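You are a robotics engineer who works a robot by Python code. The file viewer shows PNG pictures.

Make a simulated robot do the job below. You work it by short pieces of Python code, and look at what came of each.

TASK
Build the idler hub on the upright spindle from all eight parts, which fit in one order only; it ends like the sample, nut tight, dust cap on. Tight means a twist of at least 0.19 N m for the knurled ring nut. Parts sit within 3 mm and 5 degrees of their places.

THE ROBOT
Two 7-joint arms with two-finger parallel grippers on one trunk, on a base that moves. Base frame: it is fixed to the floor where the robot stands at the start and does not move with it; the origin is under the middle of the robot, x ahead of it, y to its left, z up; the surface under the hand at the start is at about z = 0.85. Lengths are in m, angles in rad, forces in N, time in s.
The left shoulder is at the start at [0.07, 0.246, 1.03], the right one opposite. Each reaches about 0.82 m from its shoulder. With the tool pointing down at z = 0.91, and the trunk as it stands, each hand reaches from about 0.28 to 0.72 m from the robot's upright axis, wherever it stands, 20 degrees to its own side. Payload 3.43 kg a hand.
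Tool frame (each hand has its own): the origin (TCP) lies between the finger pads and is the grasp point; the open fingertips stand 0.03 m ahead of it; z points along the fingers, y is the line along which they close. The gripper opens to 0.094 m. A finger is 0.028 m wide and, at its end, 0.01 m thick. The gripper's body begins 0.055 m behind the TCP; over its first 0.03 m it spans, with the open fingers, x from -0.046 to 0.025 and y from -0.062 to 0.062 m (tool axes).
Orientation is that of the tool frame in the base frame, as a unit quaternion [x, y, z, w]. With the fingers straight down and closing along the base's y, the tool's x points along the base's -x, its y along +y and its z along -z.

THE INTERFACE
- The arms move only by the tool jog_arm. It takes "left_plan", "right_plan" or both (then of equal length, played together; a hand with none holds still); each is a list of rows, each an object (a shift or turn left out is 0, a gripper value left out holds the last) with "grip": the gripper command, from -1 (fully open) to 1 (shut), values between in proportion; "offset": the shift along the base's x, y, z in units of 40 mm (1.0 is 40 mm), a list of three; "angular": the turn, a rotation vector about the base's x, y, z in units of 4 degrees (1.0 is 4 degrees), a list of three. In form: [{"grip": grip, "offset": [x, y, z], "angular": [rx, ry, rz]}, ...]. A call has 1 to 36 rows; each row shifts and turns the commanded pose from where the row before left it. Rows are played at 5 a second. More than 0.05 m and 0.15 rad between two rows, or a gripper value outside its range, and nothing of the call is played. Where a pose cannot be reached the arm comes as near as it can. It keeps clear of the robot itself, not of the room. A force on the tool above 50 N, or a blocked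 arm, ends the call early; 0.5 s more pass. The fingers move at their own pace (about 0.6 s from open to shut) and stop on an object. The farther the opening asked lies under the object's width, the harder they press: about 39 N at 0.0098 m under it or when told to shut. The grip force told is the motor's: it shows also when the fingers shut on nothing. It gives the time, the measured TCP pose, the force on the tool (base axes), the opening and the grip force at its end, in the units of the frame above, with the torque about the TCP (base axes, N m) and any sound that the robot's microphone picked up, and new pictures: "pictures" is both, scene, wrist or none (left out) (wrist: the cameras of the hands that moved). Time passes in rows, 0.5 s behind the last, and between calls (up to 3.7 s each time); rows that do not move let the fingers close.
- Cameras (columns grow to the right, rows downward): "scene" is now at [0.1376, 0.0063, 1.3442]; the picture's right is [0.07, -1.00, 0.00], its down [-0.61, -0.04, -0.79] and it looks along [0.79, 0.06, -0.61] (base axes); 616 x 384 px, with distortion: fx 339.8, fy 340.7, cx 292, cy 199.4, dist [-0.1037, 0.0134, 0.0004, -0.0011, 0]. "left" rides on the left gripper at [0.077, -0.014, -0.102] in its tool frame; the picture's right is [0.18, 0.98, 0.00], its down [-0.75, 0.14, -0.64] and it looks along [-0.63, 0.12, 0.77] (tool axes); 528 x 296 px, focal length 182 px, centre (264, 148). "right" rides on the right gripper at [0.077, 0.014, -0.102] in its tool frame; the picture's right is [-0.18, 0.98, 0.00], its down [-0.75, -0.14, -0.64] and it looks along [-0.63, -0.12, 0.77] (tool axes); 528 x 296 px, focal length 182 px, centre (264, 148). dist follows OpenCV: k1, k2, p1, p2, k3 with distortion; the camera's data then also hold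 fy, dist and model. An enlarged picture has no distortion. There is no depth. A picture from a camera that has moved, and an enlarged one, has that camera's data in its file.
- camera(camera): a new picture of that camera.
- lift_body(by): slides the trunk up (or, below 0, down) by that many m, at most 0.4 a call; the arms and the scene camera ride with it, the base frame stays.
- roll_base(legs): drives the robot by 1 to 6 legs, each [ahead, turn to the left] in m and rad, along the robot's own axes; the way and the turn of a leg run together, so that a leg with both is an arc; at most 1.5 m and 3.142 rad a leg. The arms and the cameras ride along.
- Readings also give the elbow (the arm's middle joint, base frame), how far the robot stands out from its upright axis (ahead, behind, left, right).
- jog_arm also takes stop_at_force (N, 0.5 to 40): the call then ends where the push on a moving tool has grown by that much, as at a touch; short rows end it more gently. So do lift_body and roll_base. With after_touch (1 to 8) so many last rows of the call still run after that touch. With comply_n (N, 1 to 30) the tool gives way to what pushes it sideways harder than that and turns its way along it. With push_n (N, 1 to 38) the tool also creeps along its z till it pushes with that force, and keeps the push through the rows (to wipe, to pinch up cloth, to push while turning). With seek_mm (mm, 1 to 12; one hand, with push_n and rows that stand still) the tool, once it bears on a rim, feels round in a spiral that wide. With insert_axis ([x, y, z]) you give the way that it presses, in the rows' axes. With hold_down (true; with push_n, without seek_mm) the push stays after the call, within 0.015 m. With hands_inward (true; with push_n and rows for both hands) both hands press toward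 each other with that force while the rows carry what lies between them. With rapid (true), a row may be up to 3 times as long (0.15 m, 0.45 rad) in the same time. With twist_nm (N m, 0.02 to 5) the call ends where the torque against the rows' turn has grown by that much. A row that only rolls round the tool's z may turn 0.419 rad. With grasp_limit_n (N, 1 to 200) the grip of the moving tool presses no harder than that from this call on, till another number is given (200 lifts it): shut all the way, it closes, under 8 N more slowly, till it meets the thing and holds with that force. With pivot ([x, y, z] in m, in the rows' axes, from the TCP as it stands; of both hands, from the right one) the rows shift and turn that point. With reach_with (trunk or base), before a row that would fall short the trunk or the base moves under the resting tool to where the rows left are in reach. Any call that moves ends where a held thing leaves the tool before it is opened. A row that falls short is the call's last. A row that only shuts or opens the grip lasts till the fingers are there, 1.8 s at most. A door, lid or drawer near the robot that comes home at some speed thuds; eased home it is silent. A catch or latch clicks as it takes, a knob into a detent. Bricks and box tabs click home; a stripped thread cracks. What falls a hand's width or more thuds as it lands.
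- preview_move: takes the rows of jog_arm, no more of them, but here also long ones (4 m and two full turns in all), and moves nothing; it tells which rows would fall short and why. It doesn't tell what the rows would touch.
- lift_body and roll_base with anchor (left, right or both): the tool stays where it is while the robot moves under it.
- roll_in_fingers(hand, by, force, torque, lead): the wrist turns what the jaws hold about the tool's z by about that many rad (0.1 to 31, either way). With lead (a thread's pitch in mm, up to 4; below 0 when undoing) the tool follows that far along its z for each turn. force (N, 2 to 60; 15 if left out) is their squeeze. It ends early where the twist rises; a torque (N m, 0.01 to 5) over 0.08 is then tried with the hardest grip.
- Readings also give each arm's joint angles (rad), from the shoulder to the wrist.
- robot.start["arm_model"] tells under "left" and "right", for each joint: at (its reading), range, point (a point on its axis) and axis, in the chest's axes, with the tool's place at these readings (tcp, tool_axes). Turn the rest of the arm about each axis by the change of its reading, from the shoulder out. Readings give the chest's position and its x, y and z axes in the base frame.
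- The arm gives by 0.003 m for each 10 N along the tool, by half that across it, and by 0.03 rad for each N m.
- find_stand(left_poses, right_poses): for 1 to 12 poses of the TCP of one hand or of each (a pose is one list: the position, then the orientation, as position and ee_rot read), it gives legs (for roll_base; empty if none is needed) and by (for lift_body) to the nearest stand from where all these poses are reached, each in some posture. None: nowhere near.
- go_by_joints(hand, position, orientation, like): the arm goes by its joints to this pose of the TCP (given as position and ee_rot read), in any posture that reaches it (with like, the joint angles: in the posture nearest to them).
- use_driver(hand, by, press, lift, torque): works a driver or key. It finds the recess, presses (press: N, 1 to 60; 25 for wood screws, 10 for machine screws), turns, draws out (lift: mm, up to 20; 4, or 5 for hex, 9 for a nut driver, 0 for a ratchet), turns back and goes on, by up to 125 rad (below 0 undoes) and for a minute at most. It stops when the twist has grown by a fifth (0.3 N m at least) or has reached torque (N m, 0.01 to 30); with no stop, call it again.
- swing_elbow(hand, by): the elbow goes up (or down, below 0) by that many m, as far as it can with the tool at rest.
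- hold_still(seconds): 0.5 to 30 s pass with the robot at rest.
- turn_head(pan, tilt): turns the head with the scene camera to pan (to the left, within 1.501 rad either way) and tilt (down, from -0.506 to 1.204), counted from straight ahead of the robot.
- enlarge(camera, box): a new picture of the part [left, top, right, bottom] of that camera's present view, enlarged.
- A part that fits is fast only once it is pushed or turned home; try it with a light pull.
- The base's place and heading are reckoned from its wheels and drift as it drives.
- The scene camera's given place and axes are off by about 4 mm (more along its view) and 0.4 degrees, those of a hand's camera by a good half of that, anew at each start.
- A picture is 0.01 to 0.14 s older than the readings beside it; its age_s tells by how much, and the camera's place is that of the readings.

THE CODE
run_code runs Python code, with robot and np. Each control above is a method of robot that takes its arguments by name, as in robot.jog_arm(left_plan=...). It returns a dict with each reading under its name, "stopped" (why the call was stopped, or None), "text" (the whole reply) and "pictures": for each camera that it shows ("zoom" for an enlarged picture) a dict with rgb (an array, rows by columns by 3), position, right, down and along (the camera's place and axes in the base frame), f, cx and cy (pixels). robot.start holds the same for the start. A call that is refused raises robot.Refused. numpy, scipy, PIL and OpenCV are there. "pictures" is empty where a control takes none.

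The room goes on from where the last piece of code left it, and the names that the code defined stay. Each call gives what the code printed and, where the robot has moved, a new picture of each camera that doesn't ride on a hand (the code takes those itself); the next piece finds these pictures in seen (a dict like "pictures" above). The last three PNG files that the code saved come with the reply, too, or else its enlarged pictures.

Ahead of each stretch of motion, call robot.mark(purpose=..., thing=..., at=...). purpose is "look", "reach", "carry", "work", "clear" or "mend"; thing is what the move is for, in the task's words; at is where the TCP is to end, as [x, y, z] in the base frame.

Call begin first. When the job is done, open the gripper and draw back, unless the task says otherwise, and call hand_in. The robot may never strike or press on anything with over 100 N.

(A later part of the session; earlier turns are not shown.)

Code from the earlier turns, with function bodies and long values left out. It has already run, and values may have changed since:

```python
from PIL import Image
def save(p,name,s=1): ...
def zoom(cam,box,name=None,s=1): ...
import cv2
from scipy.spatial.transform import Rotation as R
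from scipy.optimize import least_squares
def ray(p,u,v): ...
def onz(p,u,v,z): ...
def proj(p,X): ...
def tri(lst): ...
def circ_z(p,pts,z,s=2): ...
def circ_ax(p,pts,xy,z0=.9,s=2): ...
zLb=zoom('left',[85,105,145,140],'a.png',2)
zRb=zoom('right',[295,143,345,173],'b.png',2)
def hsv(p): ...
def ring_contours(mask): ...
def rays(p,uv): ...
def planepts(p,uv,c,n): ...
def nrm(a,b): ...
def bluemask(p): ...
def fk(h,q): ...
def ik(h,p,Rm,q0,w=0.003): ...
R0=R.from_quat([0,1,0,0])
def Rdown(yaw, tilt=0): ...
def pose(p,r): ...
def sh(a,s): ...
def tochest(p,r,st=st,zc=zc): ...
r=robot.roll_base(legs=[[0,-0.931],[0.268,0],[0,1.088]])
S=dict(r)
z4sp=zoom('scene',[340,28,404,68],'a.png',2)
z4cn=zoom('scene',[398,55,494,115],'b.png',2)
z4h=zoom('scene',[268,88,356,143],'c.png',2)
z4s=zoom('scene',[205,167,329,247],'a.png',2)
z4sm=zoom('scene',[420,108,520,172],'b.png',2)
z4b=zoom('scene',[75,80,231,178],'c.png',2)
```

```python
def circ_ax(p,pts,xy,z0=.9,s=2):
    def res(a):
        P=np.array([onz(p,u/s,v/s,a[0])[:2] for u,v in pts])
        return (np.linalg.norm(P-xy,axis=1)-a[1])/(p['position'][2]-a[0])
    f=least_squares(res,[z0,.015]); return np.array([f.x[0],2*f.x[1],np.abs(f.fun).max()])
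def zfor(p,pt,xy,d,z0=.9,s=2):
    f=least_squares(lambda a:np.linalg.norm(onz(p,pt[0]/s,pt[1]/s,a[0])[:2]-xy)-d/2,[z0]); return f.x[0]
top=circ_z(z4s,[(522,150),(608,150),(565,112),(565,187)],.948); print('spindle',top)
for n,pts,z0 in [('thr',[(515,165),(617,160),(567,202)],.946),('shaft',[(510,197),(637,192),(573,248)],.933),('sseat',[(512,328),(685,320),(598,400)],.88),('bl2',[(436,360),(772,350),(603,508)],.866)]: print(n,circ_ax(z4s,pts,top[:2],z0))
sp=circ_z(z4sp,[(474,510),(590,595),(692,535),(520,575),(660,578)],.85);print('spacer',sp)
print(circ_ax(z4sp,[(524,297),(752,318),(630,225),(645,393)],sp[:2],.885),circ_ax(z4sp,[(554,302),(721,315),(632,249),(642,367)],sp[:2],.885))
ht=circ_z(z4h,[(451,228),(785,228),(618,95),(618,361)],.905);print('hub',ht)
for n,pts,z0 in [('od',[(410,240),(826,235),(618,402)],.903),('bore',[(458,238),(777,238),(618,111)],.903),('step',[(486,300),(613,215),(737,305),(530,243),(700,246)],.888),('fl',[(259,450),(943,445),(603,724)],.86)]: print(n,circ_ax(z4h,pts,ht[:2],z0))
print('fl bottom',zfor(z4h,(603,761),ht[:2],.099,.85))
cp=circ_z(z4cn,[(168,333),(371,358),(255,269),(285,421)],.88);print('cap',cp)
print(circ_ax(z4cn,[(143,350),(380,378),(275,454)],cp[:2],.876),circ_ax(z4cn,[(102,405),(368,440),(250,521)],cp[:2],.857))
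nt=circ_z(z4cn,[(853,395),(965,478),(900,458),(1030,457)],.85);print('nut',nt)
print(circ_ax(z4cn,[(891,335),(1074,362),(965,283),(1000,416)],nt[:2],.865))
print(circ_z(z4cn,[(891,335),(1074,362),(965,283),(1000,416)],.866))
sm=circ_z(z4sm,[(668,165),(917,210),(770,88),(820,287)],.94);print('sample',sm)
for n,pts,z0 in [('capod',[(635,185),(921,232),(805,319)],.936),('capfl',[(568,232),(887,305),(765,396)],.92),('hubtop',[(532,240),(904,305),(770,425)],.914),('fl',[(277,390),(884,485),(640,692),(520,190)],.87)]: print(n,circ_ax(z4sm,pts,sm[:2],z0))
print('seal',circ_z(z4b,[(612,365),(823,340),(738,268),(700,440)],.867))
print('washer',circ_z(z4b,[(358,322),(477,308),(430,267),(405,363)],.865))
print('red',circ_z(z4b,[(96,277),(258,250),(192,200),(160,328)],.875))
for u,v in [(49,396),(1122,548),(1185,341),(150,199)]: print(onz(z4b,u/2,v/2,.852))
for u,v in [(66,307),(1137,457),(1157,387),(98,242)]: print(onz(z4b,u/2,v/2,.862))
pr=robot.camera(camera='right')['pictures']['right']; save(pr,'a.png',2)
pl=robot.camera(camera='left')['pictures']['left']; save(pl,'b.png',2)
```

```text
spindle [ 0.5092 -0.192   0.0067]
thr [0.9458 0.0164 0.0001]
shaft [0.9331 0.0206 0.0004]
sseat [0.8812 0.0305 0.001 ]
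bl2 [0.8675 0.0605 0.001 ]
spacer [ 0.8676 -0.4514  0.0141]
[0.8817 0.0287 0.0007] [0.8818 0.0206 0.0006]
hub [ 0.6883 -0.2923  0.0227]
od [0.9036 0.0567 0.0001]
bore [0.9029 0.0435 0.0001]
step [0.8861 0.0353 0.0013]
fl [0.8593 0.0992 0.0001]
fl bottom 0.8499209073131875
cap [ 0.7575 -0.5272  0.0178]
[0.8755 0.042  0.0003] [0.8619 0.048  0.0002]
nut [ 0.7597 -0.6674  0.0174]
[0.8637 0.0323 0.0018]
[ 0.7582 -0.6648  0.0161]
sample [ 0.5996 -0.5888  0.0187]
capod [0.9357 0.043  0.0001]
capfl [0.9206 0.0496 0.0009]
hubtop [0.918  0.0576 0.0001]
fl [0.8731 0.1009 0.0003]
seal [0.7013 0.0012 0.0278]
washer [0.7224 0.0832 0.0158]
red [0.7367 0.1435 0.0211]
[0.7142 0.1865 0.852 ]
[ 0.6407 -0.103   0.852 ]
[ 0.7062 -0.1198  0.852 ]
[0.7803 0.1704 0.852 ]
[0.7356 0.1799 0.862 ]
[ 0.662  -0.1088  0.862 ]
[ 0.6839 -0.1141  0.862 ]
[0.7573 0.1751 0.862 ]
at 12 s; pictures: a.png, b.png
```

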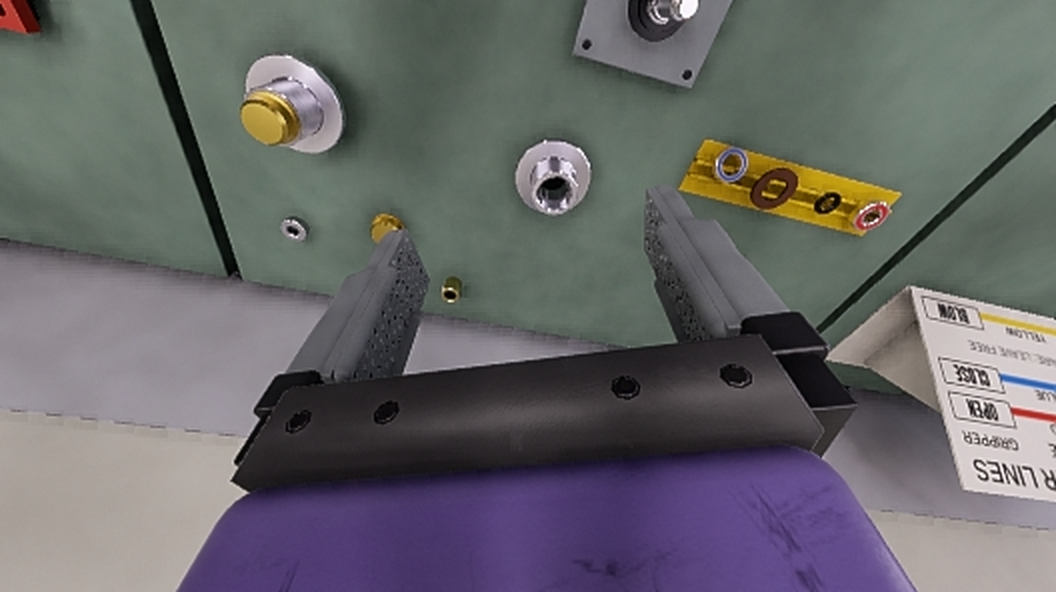

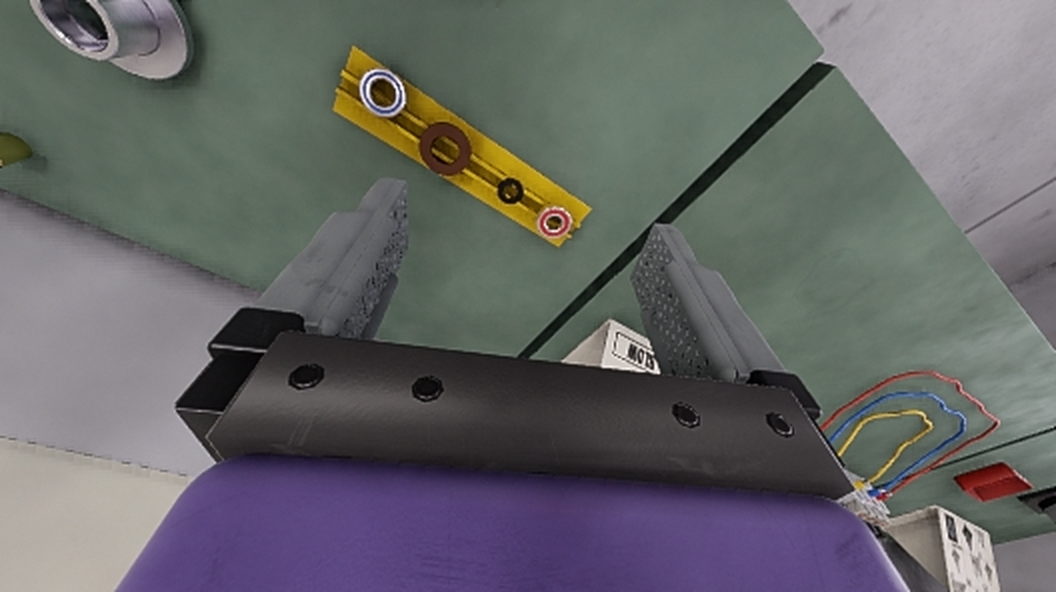

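```python
from scipy.spatial.transform import Slerp
from scipy.ndimage import map_coordinates, gaussian_filter, gaussian_filter1d
def camM(p): 
    M=np.array([p['right'],p['down'],p['along']]).T; u,_,vt=np.linalg.svd(M); return u@vt
for h,p in (('left',pl),('right',pr)):
    Rt=R.from_quat(S[h+'_ee_rot']); print(h,Rt.inv().apply(p['position']-np.array(S[h+'_position'])),(Rt.inv().as_matrix()@camM(p)).T)
for h,p in (('left',zLb),('right',zRb)):
    Rt=R.from_quat(robot.start[h+'_ee_rot']); print(h,Rt.inv().apply(p['position']-np.array(robot.start[h+'_position'])),(Rt.inv().as_matrix()@camM(p)).T)
print(S['left_ee_rot'],S['left_joint angles'])
def G(w): return float(np.clip(1-2*w/0.094,-1,1))
def cur(h): return np.array(S[h+'_position'],float),R.from_quat(S[h+'_ee_rot'])
def dense(p0,r0,wps,blend=0.03):
    P=[np.array(p0,float)]+[np.array(w[0],float) for w in wps]; Q=[r0]
    for w in wps: Q.append(w[1] if len(w)>1 and w[1] is not None else Q[-1])
    L=[max(np.linalg.norm(P[i+1]-P[i]),(Q[i+1]*Q[i].inv()).magnitude()/3,1e-5) for i in range(len(wps))]
    s=np.r_[0,np.cumsum(L)]; t=np.linspace(0,s[-1],400)
    X=np.stack([np.interp(t,s,[p[k] for p in P]) for k in range(3)],1)
    if len(wps)>1 and blend>0:
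        k=min(blend/2/(s[-1]/399),90); pad=399
        Y=np.r_[2*X[0]-X[:0:-1],X,2*X[-1]-X[-2::-1]]
        X=gaussian_filter1d(Y,k,axis=0)[pad:pad+400]
    return t,X,Slerp(s,R.concatenate(Q))
def ease(n,a=.3):
    u=(np.arange(n)+.5)/n; v=np.minimum(1,np.minimum(u,1-u)/a); return np.r_[0,np.cumsum(v)]/v.sum()
def plan(h,wps,w=None,v=0.045,n=None,blend=0.03,start=None,gfrom=0):
    p0,r0=start or cur(h); t,X,sl=dense(p0,r0,wps,blend)
    if n is None:
        n=2
        while np.diff(ease(n,min(.5,3/n))).max()*t[-1]>v: n+=1
    tt=np.clip(ease(n,min(.5,3/n))*t[-1],0,t[-1]); Xs=np.stack([np.interp(tt,t,X[:,k]) for k in range(3)],1); Rs=sl(tt)
    rows=[]
    for i in range(n):
        row={'offset':[float(x) for x in (Xs[i+1]-Xs[i])/.04],'angular':[float(x) for x in (Rs[i+1]*Rs[i].inv()).as_rotvec()/np.radians(4)]}
        if w is not None and i>=gfrom: row['grip']=G(w)
        rows.append(row)
    return rows
def show(h):
    p,r=cur(h); e=(r*R0.inv()).as_euler('ZYX',degrees=True)
    print(h,'p',p,'ypr',e.round(2),'F',S[h+'_ft_force'],'T',S[h+'_torque'],'w',S[h+'_width'],'gf',S[h+'_finger_force'],'q',S[h+'_joint angles'],'stop:',S['stopped'])
def extra(r):
    known=('t:','left_','right_','trunk travel','robot x','stands out','chest ','head pan')
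    for l in r['text'].split('\n'):
        if not l.startswith(known) or 'mean' in l: print('  >',l)
def jog(h,rows,**k):
    global S
    r=robot.jog_arm(**{h+'_plan':rows},**k); S=dict(r); show(h); extra(r); return r
def zoomat(cam,X,size,name=None,s=2):
    p=robot.camera(camera=cam)['pictures'][cam]
    H,W=p['rgb'].shape[:2]
    c=np.linalg.solve(np.array([p['right'],p['down'],p['along']]).T,np.array(X)-p['position'])
    x,y=c[:2]/c[2]; k=1
    if 'dist' in p: r2=x*x+y*y; k=1+p['dist'][0]*r2+p['dist'][1]*r2*r2
    u,v=p['cx']+p['f']*x*k,p['cy']+p['f']*y*k
    hh=min(max(size*p['f']/c[2],H/6),H); ww=hh*W/H
    l=np.clip(u-ww/2,0,W-ww); t=np.clip(v-hh/2,0,H-hh)
    return zoom(cam,[int(l),int(t),int(l+ww),int(t+hh)],name,s)
P=dict(seal=np.array([.7013,.0012,.867]),blue=np.array([.662,-.067,.872]),washer=np.array([.7224,.0832,.865]),red=np.array([.7367,.1435,.875]),spacer=np.array([.8676,-.4514,.882]),hub=np.array([.6883,-.2923,.905]),cap=np.array([.7575,-.5272,.88]),nut=np.array([.7582,-.6648,.866]),spindle=np.array([.5092,-.192,.948]))
OB={'left':{},'right':{}}
for n in ('seal','blue','washer','red'):
    OB['left'].setdefault(n,[]).append(zoomat('left',P[n],.07))
for n in ('seal','blue','red','hub','nut','spacer','spindle'):
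    OB['right'].setdefault(n,[]).append(zoomat('right',P[n],.07))
lp=plan('left',[([.7013,.0012,.96],Rdown(-104.3))],w=.075)
rp=plan('right',[([.83,-.44,1.02],Rdown(-60))],w=.055,n=len(lp))
print(len(lp)); print(robot.preview_move(left_plan=lp,right_plan=rp)['text'])
```

```text
left [ 0.0786 -0.0114 -0.1014] [[ 0.1825  0.9832 -0.0024]
 [-0.7545  0.1385 -0.6415]
 [-0.6304  0.1189  0.7671]]
right [ 0.0771  0.0151 -0.1009] [[-0.1874  0.9823  0.0002]
 [-0.7545 -0.1438 -0.6403]
 [-0.629  -0.1202  0.7681]]
left [ 0.0771 -0.0152 -0.1015] [[ 0.187   0.9824  0.0013]
 [-0.7532  0.1442 -0.6418]
 [-0.6307  0.119   0.7669]]
right [ 0.0772  0.0154 -0.1009] [[-0.1853  0.9827  0.0025]
 [-0.7553 -0.1408 -0.6401]
 [-0.6286 -0.1205  0.7683]]
[-0.082, 0.997, -0.001, 0.0] [2.913, 0.045, 0.155, 1.567, 0.403, -1.621, 0.642]
18
every row is in reach
at 12 s; pictures: scene, 059_zoom.png, 061_zoom.png, 063_zoom.png
```

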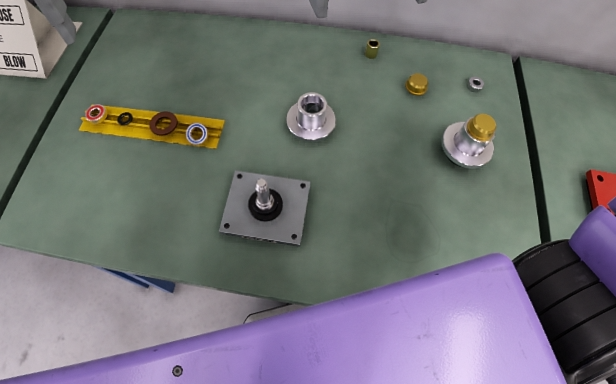

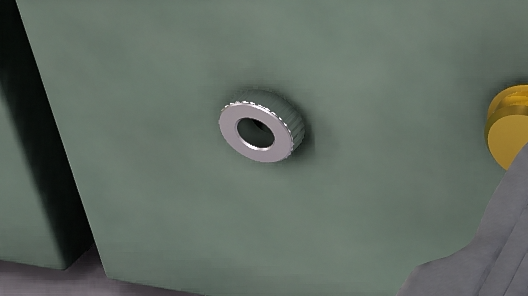

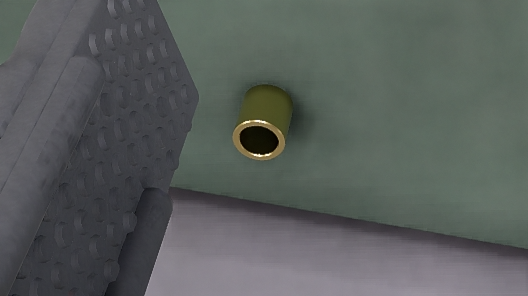

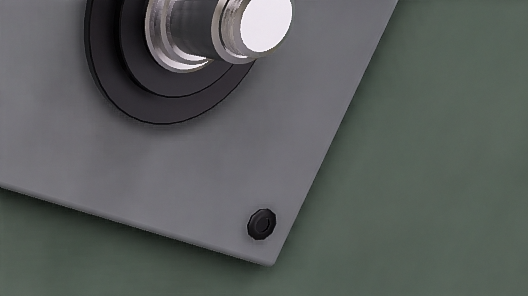

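```python
CAMT={'left':np.array([.077,-.014,-.102]),'right':np.array([.077,.014,-.102])}
def _cm(s):
    a=np.array([-.63,-s*.1185,.7675]); a/=np.linalg.norm(a); r_=np.cross(a,[0,0,1.]); r_/=np.linalg.norm(r_); return np.array([r_,np.cross(a,r_),a]).T
CAMR={'left':_cm(-1),'right':_cm(1)}; print(CAMR['left'].T)
def tool_from_cam(h,p):
    Rt=camM(p)@CAMR[h].T; return np.array(p['position'])-Rt@CAMT[h],R.from_matrix(Rt)
def tool_from_fk(h):
    a,b,_=fk(h,S[h+'_joint angles']); Rb=R.from_euler('z',.1645); return Rb.apply(a)+[.1625,-.2195,1.13],Rb*R.from_matrix(b)
def ypr(r): return (r*R0.inv()).as_euler('ZYX',degrees=True).round(2)
CMD={h:list(cur(h)) for h in ('left','right')}
def addcmd(h,rows):
    for row in rows:
        CMD[h][0]=CMD[h][0]+np.array(row.get('offset',[0,0,0]))*.04
        CMD[h][1]=R.from_rotvec(np.array(row.get('angular',[0,0,0]))*np.radians(4))*CMD[h][1]
def cmp(h):
    p=robot.camera(camera=h)['pictures'][h]
    for n,(a,b) in dict(read=cur(h),cam=tool_from_cam(h,p),fk=tool_from_fk(h),cmd=CMD[h]).items(): print('  ',h,n,a,ypr(b))
    return p
cmp('left');cmp('right')
robot.mark(purpose='reach',thing='seal ring (the right hand goes toward the spacer)',at=[.7013,.0012,.96])
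r=robot.jog_arm(left_plan=lp,right_plan=rp); S=dict(r); show('left'); show('right'); extra(r); addcmd('left',lp); addcmd('right',rp)
print(S['chest position'],S['robot x, y, heading'],S['trunk travel left (down, up)'])
pl=cmp('left');pr=cmp('right')
save(pl,'a.png',2); save(pr,'b.png',2)
OB['left']['seal'].append(zoomat('left',P['seal'],.08,'c.png'))
```

```text
[[ 0.1849  0.9828 -0.    ]
 [-0.7543  0.1419 -0.641 ]
 [-0.63    0.1185  0.7675]]
   left read [0.6165 0.0606 1.1737] [ 9.4   0.01 -0.11]
   left cam [0.6145 0.063  1.1731] [9.27 0.   0.03]
   left fk [0.6154 0.0633 1.1729] [9.38 0.04 0.05]
   left cmd [0.6165 0.0606 1.1737] [ 9.4   0.01 -0.11]
   right read [ 0.5732 -0.3259  1.2234] [9.52 0.   0.  ]
   right cam [ 0.5729 -0.3251  1.2222] [ 9.37  0.05 -0.  ]
   right fk [ 0.5733 -0.3227  1.2228] [ 9.44 -0.01 -0.08]
   right cmd [ 0.5732 -0.3259  1.2234] [9.52 0.   0.  ]
left p [0.7001 0.0011 0.96  ] ypr [-104.38   -0.23    0.11] F [0.2, 0.1, -0.1] T [-0.01, 0.0, 0.02] w 0.0752 gf 0.1 q [2.25, 0.22, 0.588, 1.435, -0.326, -1.251, -1.021] stop: None
right p [ 0.8285 -0.4401  1.0194] ypr [-60.1    0.26  -0.02] F [0.3, 0.2, -0.8] T [0.01, -0.06, 0.03] w 0.0549 gf 0.1 q [2.087, 0.614, 0.853, 1.091, 1.599, 1.735, -2.178] stop: None
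  > left joints allow a turn about the tool's z of: [2.443, -2.967]
  > right joints allow a turn about the tool's z of: [5.061, -0.698]
[0.164, -0.2209, 1.132] [0.1624, -0.2187, 0.165] [-0.71, 0.13]
   left read [0.7001 0.0011 0.96  ] [-104.38   -0.23    0.11]
   left cam [0.7003 0.002  0.9594] [-104.46   -0.08    0.16]
   left fk [0.7003 0.0037 0.9595] [-104.29   -0.05    0.18]
   left cmd [0.7013 0.0012 0.96  ] [-104.3    0.     0. ]
   right read [ 0.8285 -0.4401  1.0194] [-60.1    0.26  -0.02]
   right cam [ 0.8291 -0.4399  1.0187] [-60.01   0.19  -0.1 ]
   right fk [ 0.8299 -0.437   1.018 ] [-59.95   0.31  -0.17]
   right cmd [ 0.83 -0.44  1.02] [-60.   0.   0.]
at 16 s; pictures: scene, a.png, b.png, c.png
```

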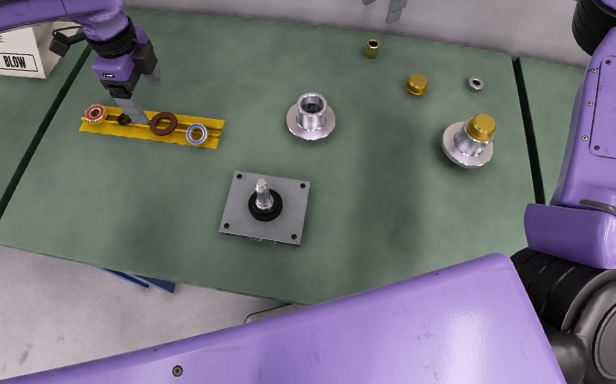

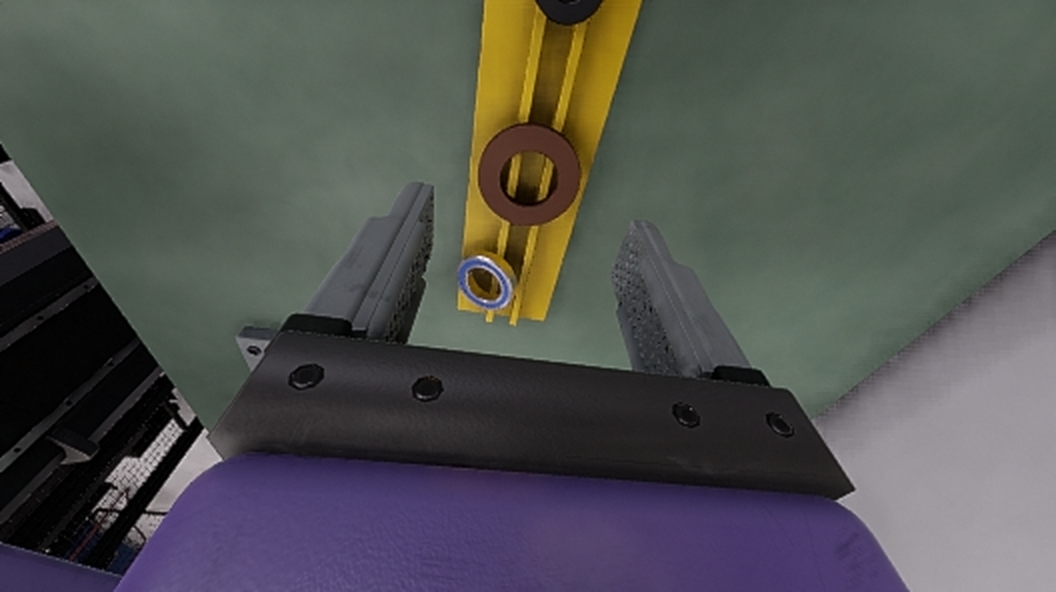

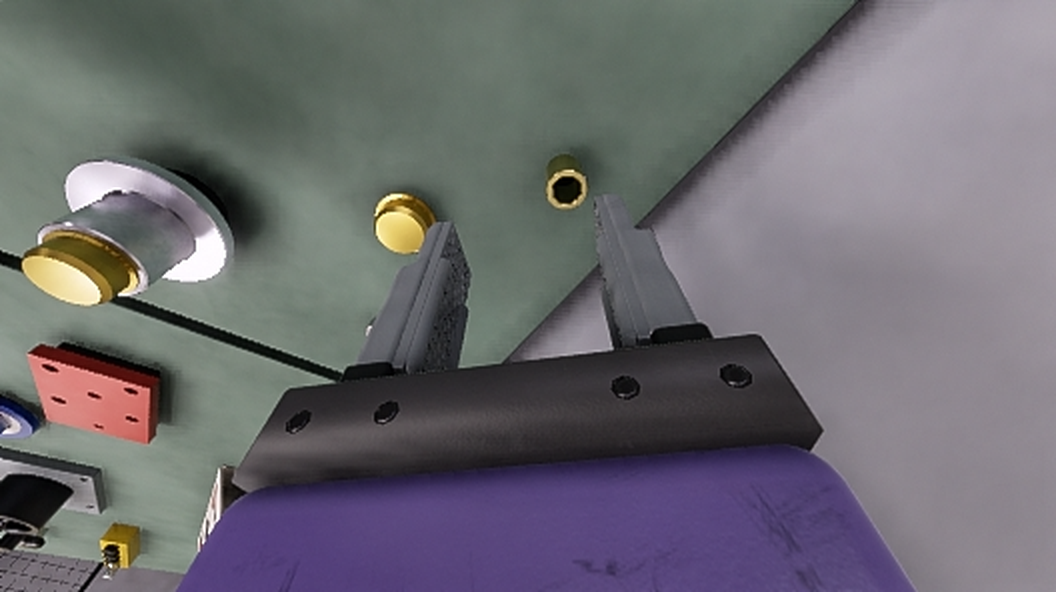

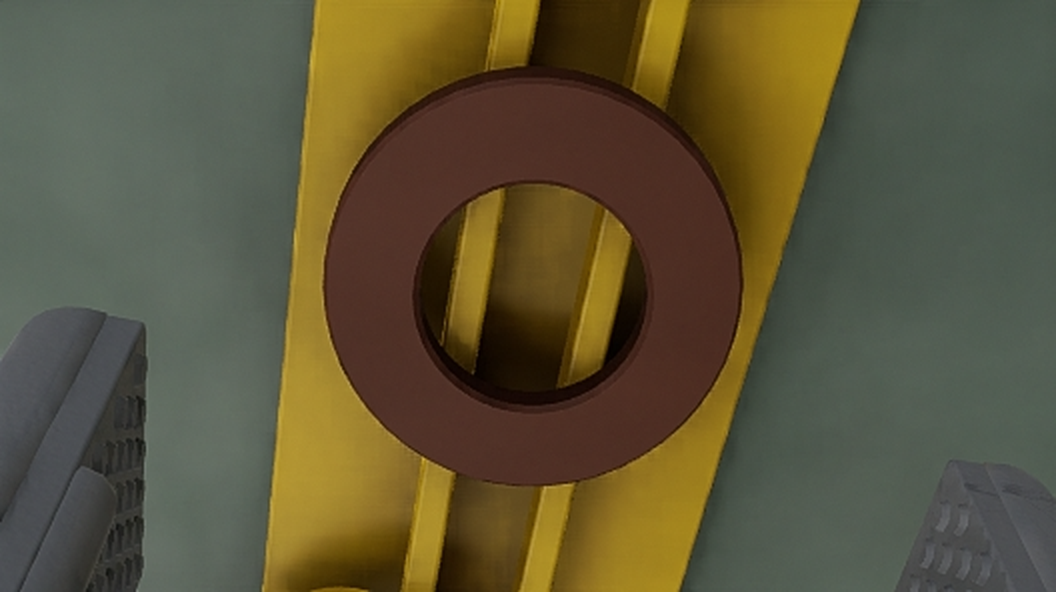

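```python
def circ3(c,r,n=(0,0,1),k=180):
    n=np.array(n,float); n/=np.linalg.norm(n); a=np.cross([0,1,0],n); a/=np.linalg.norm(a); b=np.cross(n,a)
    t=np.linspace(0,2*np.pi,k,endpoint=False); return np.array(c)+r*(np.outer(np.cos(t),a)+np.outer(np.sin(t),b))
def overlay(p,curves,name,s=2):
    im=np.array(Image.fromarray(p['rgb']).resize((p['rgb'].shape[1]*s,p['rgb'].shape[0]*s),Image.LANCZOS))
    for X in curves:
        for u,v in proj(p,X)*s: cv2.circle(im,(int(u),int(v)),1,(0,255,0),-1)
    Image.fromarray(im).save(name)
def toolcam(h,p,off=None):
    q=dict(p); q['position']=CAMT[h]+(0 if off is None else off); q['right'],q['down'],q['along']=CAMR[h].T; return q
def brown(p):
    a=p['rgb'].astype(float); return (a[...,0]>1.35*a[...,1])&(a[...,2]>.55*a[...,1])&(a[...,0]>25)
def redmask(p):
    a=p['rgb'].astype(float); return (a[...,0]>1.6*a[...,1])&(a[...,0]>130)&(a[...,2]>.55*a[...,1])
OB['left']['blue'].append(zoomat('left',P['blue'],.06))
def ringfit(ps,mask,c0,tilt=(0,0),r0=(.018,.015),fixr=None,fixz=None):
    cs=[ring_contours(mask(p)) for p in ps]
    def res(a):
        out=[]
        for p,(o,i) in zip(ps,cs):
            c=a[:3];n=nrm(a[3],a[4]); px=np.dot(c-p['position'],p['along'])/p['f']
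            out+= [(np.linalg.norm(planepts(p,o+.5,c,n)-c,axis=1)+.5*px-a[5])/px,(np.linalg.norm(planepts(p,i+.5,c,n)-c,axis=1)-.5*px-a[6])/px]
        if fixr: out.append([1e6*(a[5]+a[6]-fixr)])
        if fixz: out.append([1e6*(a[2]-fixz)])
        return np.concatenate(out)
    f=least_squares(res,[*c0,*tilt,*r0],loss='soft_l1',x_scale=[.001]*3+[.05]*2+[.001]*2); return f.x,round(float(np.std(f.fun)),2)
print('blue L',ringfit(OB['left']['blue'],bluemask,P['blue'],(-.41,.11)))
print('blue L+R',ringfit(OB['left']['blue']+OB['right']['blue'],bluemask,P['blue'],(-.41,.11)))
print('blue L+R+S',ringfit(OB['left']['blue']+OB['right']['blue']+[z4b],bluemask,P['blue'],(-.41,.11)))
for p in OB['left']['blue']+OB['right']['blue']+[z4b]: print(ringfit([p],bluemask,P['blue'],(-.41,.11),fixz=.872))
p=OB['left']['seal'][-1]
print(circ_z(p,[(326,283),(740,285),(530,80),(535,486)],.867),circ_z(p,[(418,295),(649,292),(532,183),(532,407)],.8665))
q=toolcam('left',p)
for u,v in [(146,322),(948,460)]: print(onz(q,u/2,v/2,.03))
zf=zoom('left',[185,75,345,165],'a.png',2)
save(OB['left']['blue'][-1],'b.png',2)
```

```text
blue L (array([ 0.6644, -0.075 ,  0.861 , -0.3958,  0.1223,  0.0191,  0.0157]), 0.86)
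blue L+R (array([ 0.6653, -0.0716,  0.8656, -0.4125,  0.1079,  0.0189,  0.0156]), 4.49)
blue L+R+S (array([ 0.6656, -0.0706,  0.8669, -0.4086,  0.1122,  0.0188,  0.0155]), 5.25)
(array([ 0.6609, -0.0719,  0.872 , -0.4104,  0.1146,  0.0183,  0.0152]), 0.28)
(array([ 0.6667, -0.0666,  0.872 , -0.4115,  0.1054,  0.0183,  0.0151]), 0.35)
(array([ 0.6648, -0.0733,  0.872 , -0.414 ,  0.1115,  0.0182,  0.0151]), 0.29)
(array([ 0.6639, -0.0685,  0.872 , -0.4219,  0.1082,  0.0182,  0.0151]), 0.27)
[0.7016 0.0007 0.0281] [0.7017 0.0006 0.0157]
[ 0.0155 -0.0386  0.03  ]
[0.0158 0.04   0.03  ]
at 16 s; pictures: a.png, b.png
```

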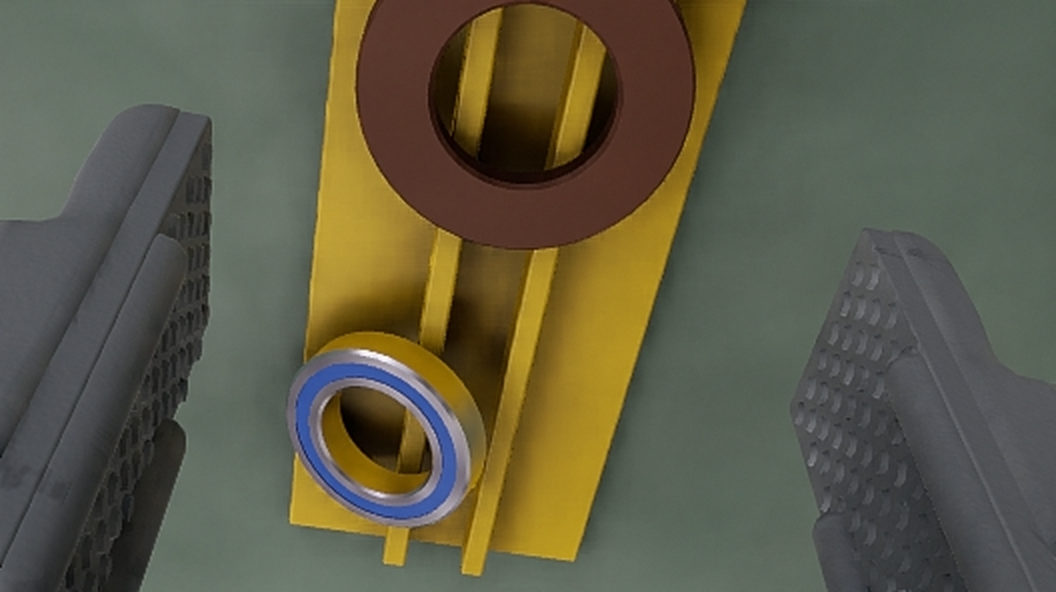

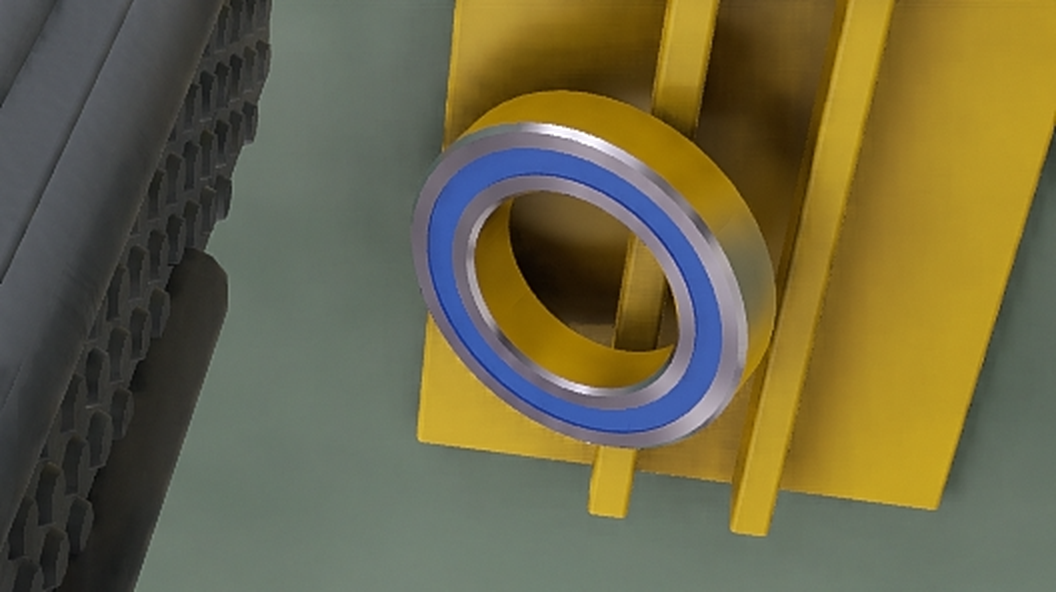

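```python
LAST={}
def est(h):
    p=robot.camera(camera=h)['pictures'][h]; LAST[h]=p
    a,ra=tool_from_cam(h,p); b,rb=tool_from_fk(h); b=b+[-.0005,-.0018,.0002]; c,rc=cur(h)
    return .45*a+.35*b+.2*c,R.concatenate([ra,rb,rc]).mean()
def go(h,wps,w=None,v=.045,n=None,blend=.03,gfrom=0,tail=[],**k):
    rows=plan(h,wps,w=w,v=v,n=n,blend=blend,start=est(h),gfrom=gfrom)+tail
    r=jog(h,rows,**k); addcmd(h,rows); a,b=est(h); print('  est',a,ypr(b)); return r
robot.mark(purpose='reach',thing='seal ring',at=[.701,.001,.8895])
go('left',[([.701,.001,.8895],Rdown(-104.3))],v=.025)
cmp('left')
OB['left']['seal'].append(zoomat('left',P['seal'],.075,'a.png'))
OB['left']['blue'].append(zoomat('left',P['blue'],.06,'b.png'))
zoomat('scene',P['seal'],.08,'c.png');
```

```text
left p [0.7026 0.0016 0.8915] ypr [-104.22   -0.07    0.09] F [-0.6, -0.9, 0.0] T [0.01, -0.01, -0.02] w 0.0752 gf 0.0 q [2.114, 0.194, 0.564, 1.41, -0.426, -1.11, -1.042] stop: None
  > left joints allow a turn about the tool's z of: [2.269, -3.316]
  est [0.7022 0.0009 0.8908] [-104.25   -0.12    0.17]
   left read [0.7026 0.0016 0.8915] [-104.22   -0.07    0.09]
   left cam [0.702  0.0003 0.8901] [-104.37   -0.16    0.22]
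   left fk [0.7029 0.0032 0.8911] [-104.18   -0.11    0.22]
   left cmd [0.7022 0.0004 0.8899] [-104.22    0.12   -0.15]
at 18 s; pictures: scene, a.png, b.png, c.png
```

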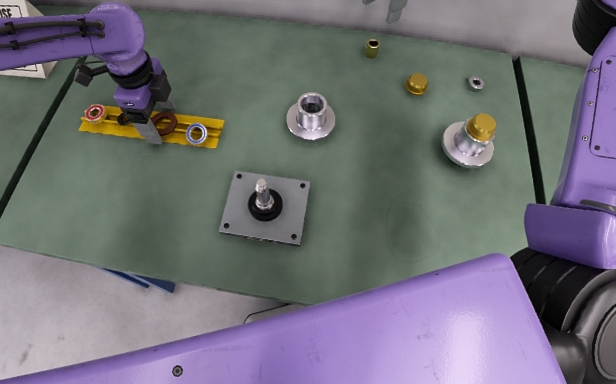

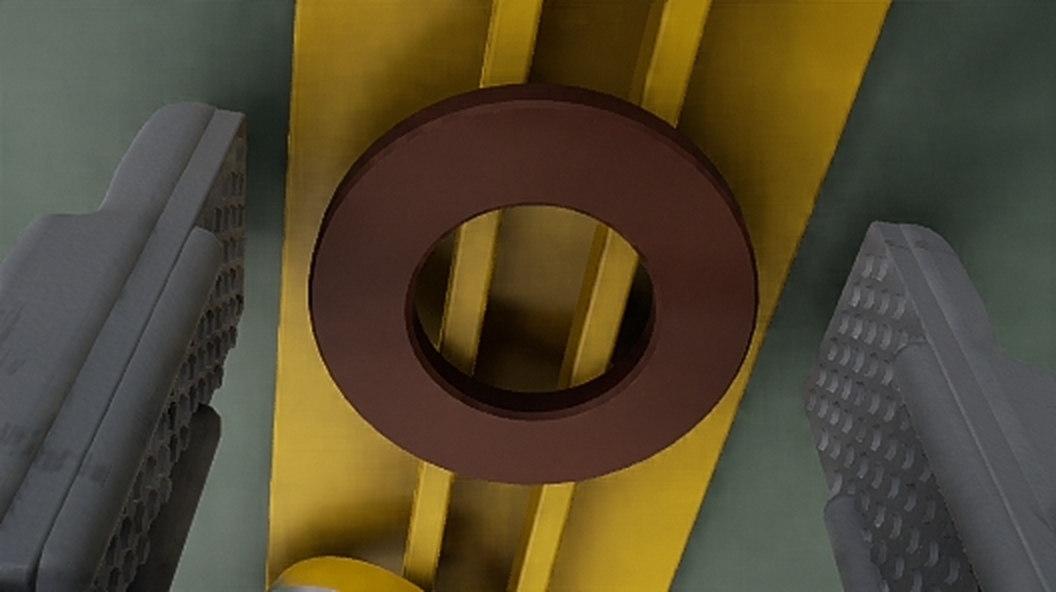

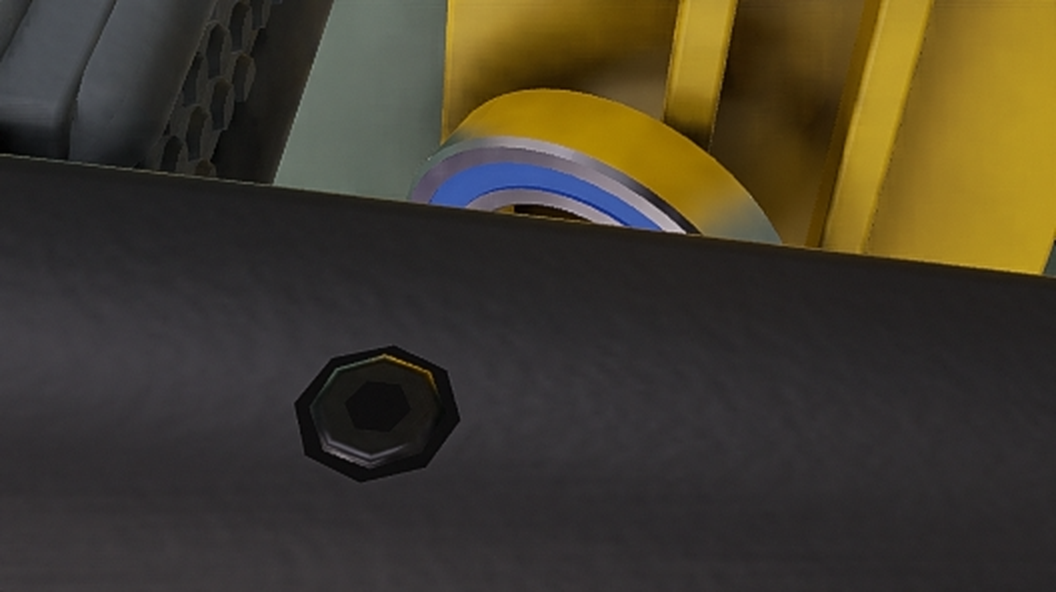

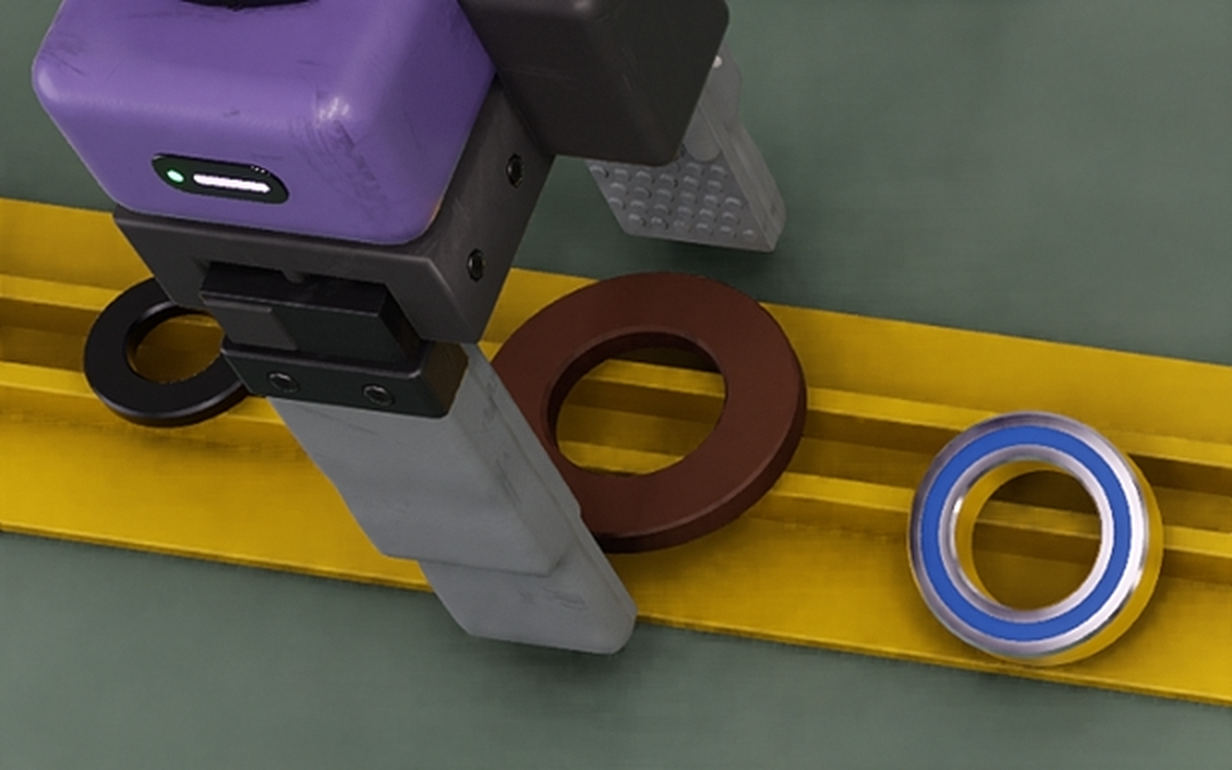

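```python
p=OB['left']['seal'][-1]; p1=OB['left']['seal'][-2]
zz=zoomat('scene',P['seal'],.08)
for z in (.864,.867,.87):
    print(z,circ_z(p,[(312,298),(755,300),(530,99),(540,484)],z),circ_z(p1,[(326,283),(740,285),(530,80),(535,486)],z),circ_z(zz,[(494,365),(665,272),(800,390),(615,538)],z))
q=toolcam('left',p)
for z in (.02,.023,.026): print('tool',z,circ_z(q,[(312,298),(755,300),(530,99),(540,484)],z))
for z in (.026,.03): print([onz(q,u/2,v/2,z) for u,v in [(245,114),(872,221),(805,400)]])
for z in (.858,.861,.864): print(z,[ (onz(zz,u/2,v/2,z)) for u,v in [(628,235),(768,251)]])
a,b=est('left'); print(a+b.apply([.014,.0376,.03]),a+b.apply([-.014,.0376,.03]))
save(LAST['left'],'a.png')
```

```text
0.864 [ 0.701  -0.0032  0.0291] [ 0.7015 -0.0005  0.0285] [0.7031 0.0018 0.0281]
0.867 [ 0.7011 -0.0013  0.0284] [0.7016 0.0007 0.0281] [0.7007 0.0006 0.0279]
0.87 [0.7013 0.0006 0.0277] [0.7017 0.0019 0.0277] [ 0.6983 -0.0006  0.0277]
tool 0.02 [ 0.0003 -0.0009  0.0277]
tool 0.023 [-0.0016 -0.0005  0.0284]
tool 0.026 [-0.0035 -0.0002  0.029 ]
[array([ 0.0174, -0.038 ,  0.026 ]), array([0.0178, 0.0384, 0.026 ]), array([-0.0101,  0.0393,  0.026 ])]
[array([ 0.0155, -0.0388,  0.03  ]), array([0.0159, 0.04  , 0.03  ]), array([-0.0128,  0.0409,  0.03  ])]
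0.858 [array([0.7453, 0.0088, 0.858 ]), array([ 0.7395, -0.0165,  0.858 ])]
0.861 [array([0.7427, 0.0076, 0.861 ]), array([ 0.7369, -0.0176,  0.861 ])]
0.864 [array([0.7401, 0.0063, 0.864 ]), array([ 0.7344, -0.0187,  0.864 ])]
[0.7422 0.0052 0.8609] [ 0.7353 -0.022   0.8609]
at 18 s; pictures: a.png
```

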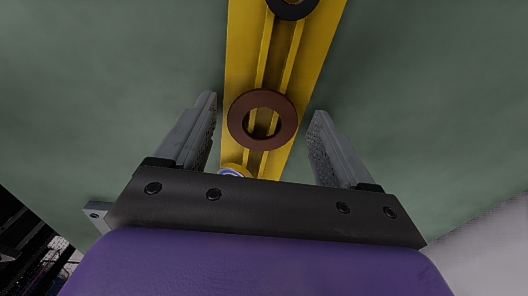

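```python
def go(h,wps,w=None,v=.045,n=None,blend=.03,gfrom=0,head=[],tail=[],**k):
    rows=head+plan(h,wps,w=w,v=v,n=n,blend=blend,start=tuple(CMD[h]),gfrom=gfrom)+tail
    r=jog(h,rows,**k); addcmd(h,rows); a,b=est(h); print('  est',a,ypr(b),'cmd',CMD[h][0],ypr(CMD[h][1]))
    if r['stopped'] or 'push_n' in k or 'comply_n' in k: print('  (cmd uncertain)')
    return r
def prev(h,wps,**k):
    rows=plan(h,wps,start=tuple(CMD[h]),**k); t=robot.preview_move(**{h+'_plan':rows})['text']; print(len(rows),t); return t.startswith('every row')
robot.mark(purpose='reach',thing='seal ring',at=[.702,.0005,.89])
jog('left',[{'grip':1}])
g1=zoomat('left',P['seal'],.075,'a.png')
wp=[([.702,.0005,.96],),([.62,-.08,1.01],),([.510,-.189,1.0],Rdown(-104.3))]
if prev('left',wp) and .048<S['left_width']<.058:
    robot.mark(purpose='carry',thing='seal ring',at=[.510,-.189,1.0])
    go('left',wp)
    a,b=est('left')
    g2=zoomat('left',a+[0,0,-.04],.085,'b.png')
    save(LAST['left'],'c.png',2)
```

```text
left p [0.7023 0.0017 0.8911] ypr [-104.22   -0.07    0.09] F [0.6, -0.8, 0.6] T [0.02, 0.05, 0.0] w 0.0547 gf 38.1 q [2.114, 0.194, 0.564, 1.412, -0.428, -1.11, -1.042] stop: None
  > left_mean force: [0.26, 0.08, 0.16]
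  > right_mean force: [-0.25, -0.15, 0.0]
  > left joints allow a turn about the tool's z of: [2.269, -3.316]
11 every row is in reach
left p [ 0.5104 -0.1889  1.0006] ypr [-104.38    0.16   -0.02] F [-0.5, -0.2, -0.4] T [0.0, 0.03, 0.0] w 0.0547 gf 39.6 q [2.658, 0.002, 0.892, 1.984, -0.201, -1.052, -0.553] stop: None
  > left joints allow a turn about the tool's z of: [3.84, -4.014]
  est [ 0.5092 -0.1881  1.0004] [-104.28    0.09    0.04] cmd [ 0.51  -0.189  1.   ] [-104.3    0.     0. ]
at 21 s; pictures: scene, a.png, b.png, c.png
```

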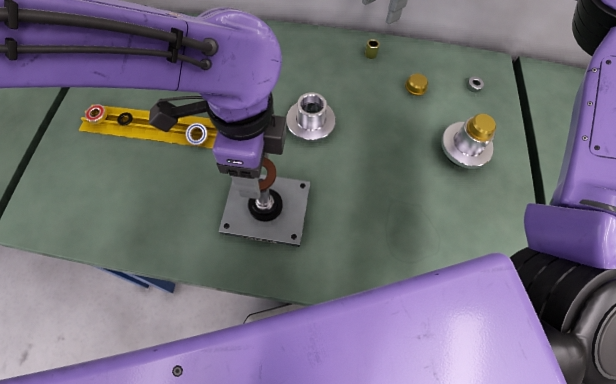

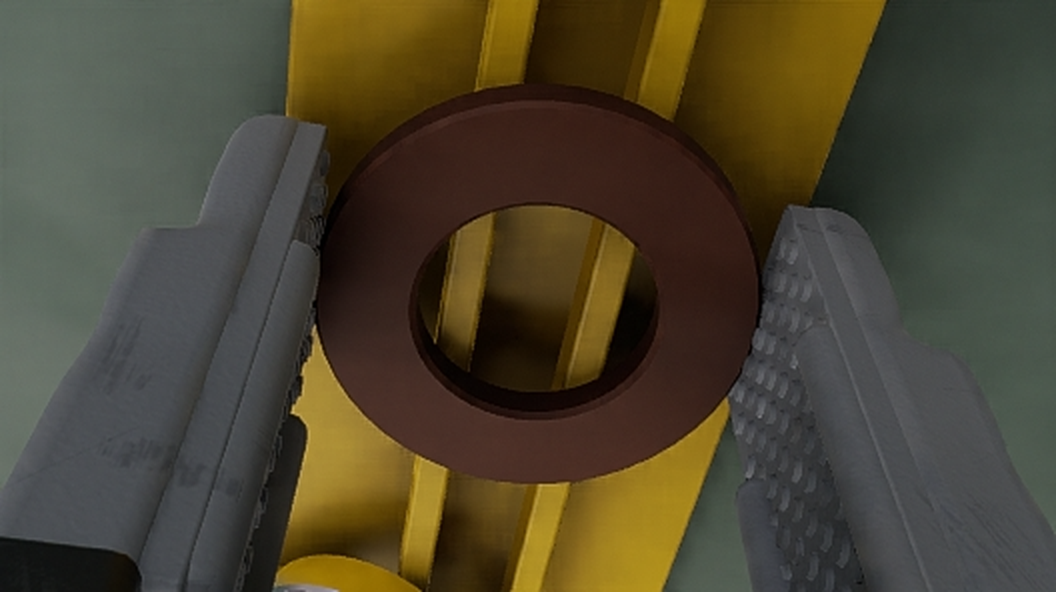

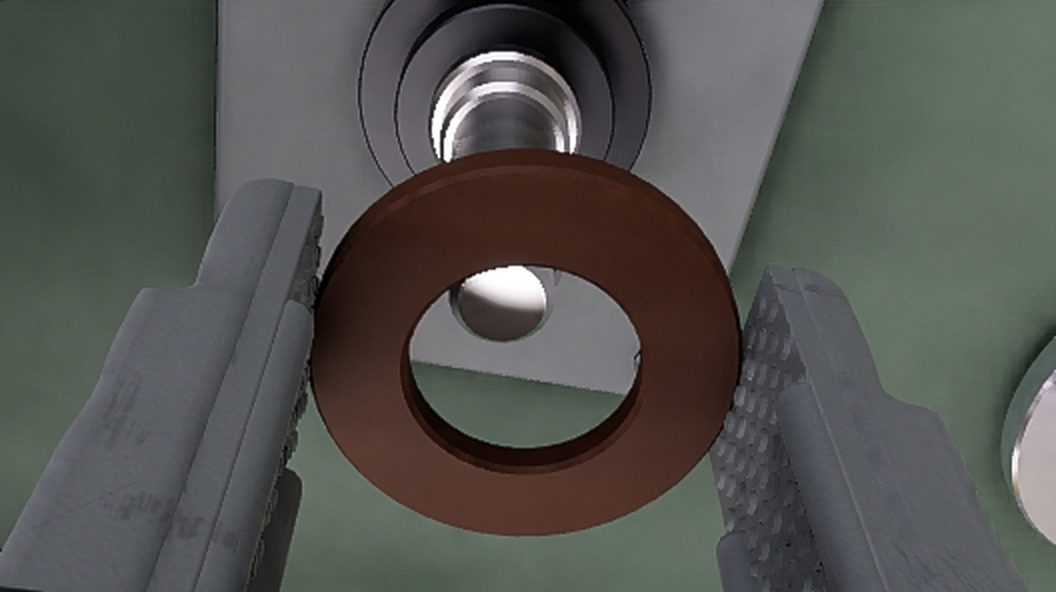

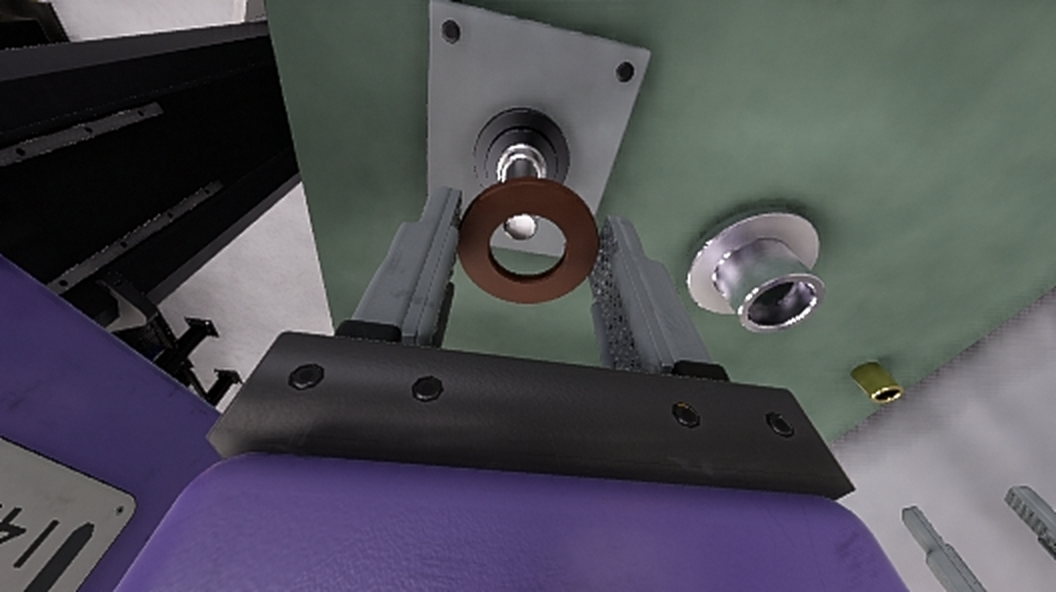

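```python
def edges(p,c,r,n=(0,0,1),win=4,mode='grad',k=180,minq=6):
    uv=proj(p,circ3(c,r,n,k)); tg=np.roll(uv,-1,0)-np.roll(uv,1,0); nr=np.stack([tg[:,1],-tg[:,0]],1); nr/=np.linalg.norm(nr,axis=1)[:,None]
    if np.mean(np.sum(nr*(uv-uv.mean(0)),1))<0: nr=-nr
    s=np.arange(-win,win+.01,.25); Q=uv[:,None]+s[None,:,None]*nr[:,None]
    im=gaussian_filter(p['rgb'].astype(float),(.6,.6,0))
    pr_=np.stack([map_coordinates(im[...,ch],[Q[...,1]-.5,Q[...,0]-.5],order=1,mode='nearest') for ch in range(3)],-1)
    if mode=='dark': g=gaussian_filter1d(pr_.mean(-1),3,axis=1,order=2,mode='nearest')*32
    else:
        d=gaussian_filter1d(pr_,2,axis=1,order=1,mode='nearest')*4
        g=np.linalg.norm(d,axis=-1) if mode=='grad' else (d.mean(-1)*(1 if mode=='up' else -1))
    i=g.argmax(1); ok=(g.max(1)>minq)&(i>0)&(i<len(s)-1); E=Q[np.arange(k),i]
    H,W=p['rgb'].shape[:2]; ok&=(E[:,0]>2)&(E[:,0]<W-2)&(E[:,1]>2)&(E[:,1]<H-2)
    return E[ok],np.linspace(0,360,k,endpoint=False)[ok]
def cfit(p,c,r,n=(0,0,1),free='r',mode='grad',sel=None,wins=(5,3,2),minq=6,tilt=False):
    # free 'r': height fixed; free 'z': radius fixed
    c=np.array(c,float); n=np.array(n,float)
    for win in wins:
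        E,ang=edges(p,c,r,n,win,mode,minq=minq)
        if sel is not None: E=E[sel(E*2)]
        px=np.dot(c-p['position'],p['along'])/p['f']
        def un(a):
            nn=nrm(a[3],a[4]) if tilt else n/np.linalg.norm(n)
            return (np.array([a[0],a[1],c[2]]),a[2],nn) if free=='r' else (a[:3],r,nn)
        def res(a):
            cc,rr,nn=un(a); return (np.linalg.norm(planepts(p,E,cc,nn)-cc,axis=1)-rr)/px
        a0=[c[0],c[1],r if free=='r' else c[2]]+([n[0]/n[2],n[1]/n[2]] if tilt else [])
        f=least_squares(res,a0,loss='cauchy',f_scale=.6,x_scale=[.001]*3+([.05]*2 if tilt else [])); c,r,n=un(f.x)
    inl=np.abs(f.fun)<.8
    print('   c',c,'d %.2f'%(2e3*r),'n',n,'inl',inl.sum(),'/',len(inl),'rms %.2f'%np.sqrt(np.mean(f.fun[inl]**2)))
    return c,r,n
g3=zoomat('left',[.509,-.19,.875],.085)
c1=circ_z(g2,[(359,90),(651,95),(388,183),(632,170),(392,0)],.870); print(c1)
A1=cfit(g3,[*c1[:2],.870],c1[2],mode='dark',minq=3)
c2=circ_z(g2,[(395,105),(613,110),(505,4),(415,168)],.877); print(c2)
A2=cfit(g3,[*c2[:2],.877],c2[2],mode='dark',minq=3)
c3=circ_z(g2,[(458,302),(546,300),(502,340)],.951); print(c3)
A3=cfit(g2,[*c3[:2],.951],c3[2],wins=(2,2),sel=lambda E:E[:,1]>275)
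c4=circ_z(g2,[(312,360),(739,360),(525,165),(525,536)],.980); print(c4)
A4=cfit(g2,[*c4[:2],.980],.0277,free='z',sel=lambda E:E[:,1]>340)
overlay(g3,[circ3(*A,k=60) for A in (A1,A2)],'a.png'); overlay(g2,[circ3(*A,k=60) for A in (A3,A4)],'b.png')
print(tool_from_cam('left',g2)[0])
zz=zoomat('scene',[.51,-.19,.95],.07,'c.png')
```

```text
[ 0.5043 -0.1929  0.0305]
   c [ 0.5043 -0.1926  0.87  ] d 60.50 n [0. 0. 1.] inl 101 / 107 rms 0.18
[ 0.5043 -0.1923  0.022 ]
   c [ 0.5044 -0.1926  0.877 ] d 44.59 n [0. 0. 1.] inl 107 / 118 rms 0.37
[ 0.5048 -0.1935  0.0067]
   c [ 0.5048 -0.1939  0.951 ] d 13.58 n [0. 0. 1.] inl 121 / 136 rms 0.27
[ 0.5087 -0.1882  0.0278]
   c [ 0.5087 -0.1868  0.982 ] d 55.40 n [0. 0. 1.] inl 91 / 100 rms 0.23
[ 0.5082 -0.188   1.0001]
at 21 s; pictures: a.png, b.png, c.png
```

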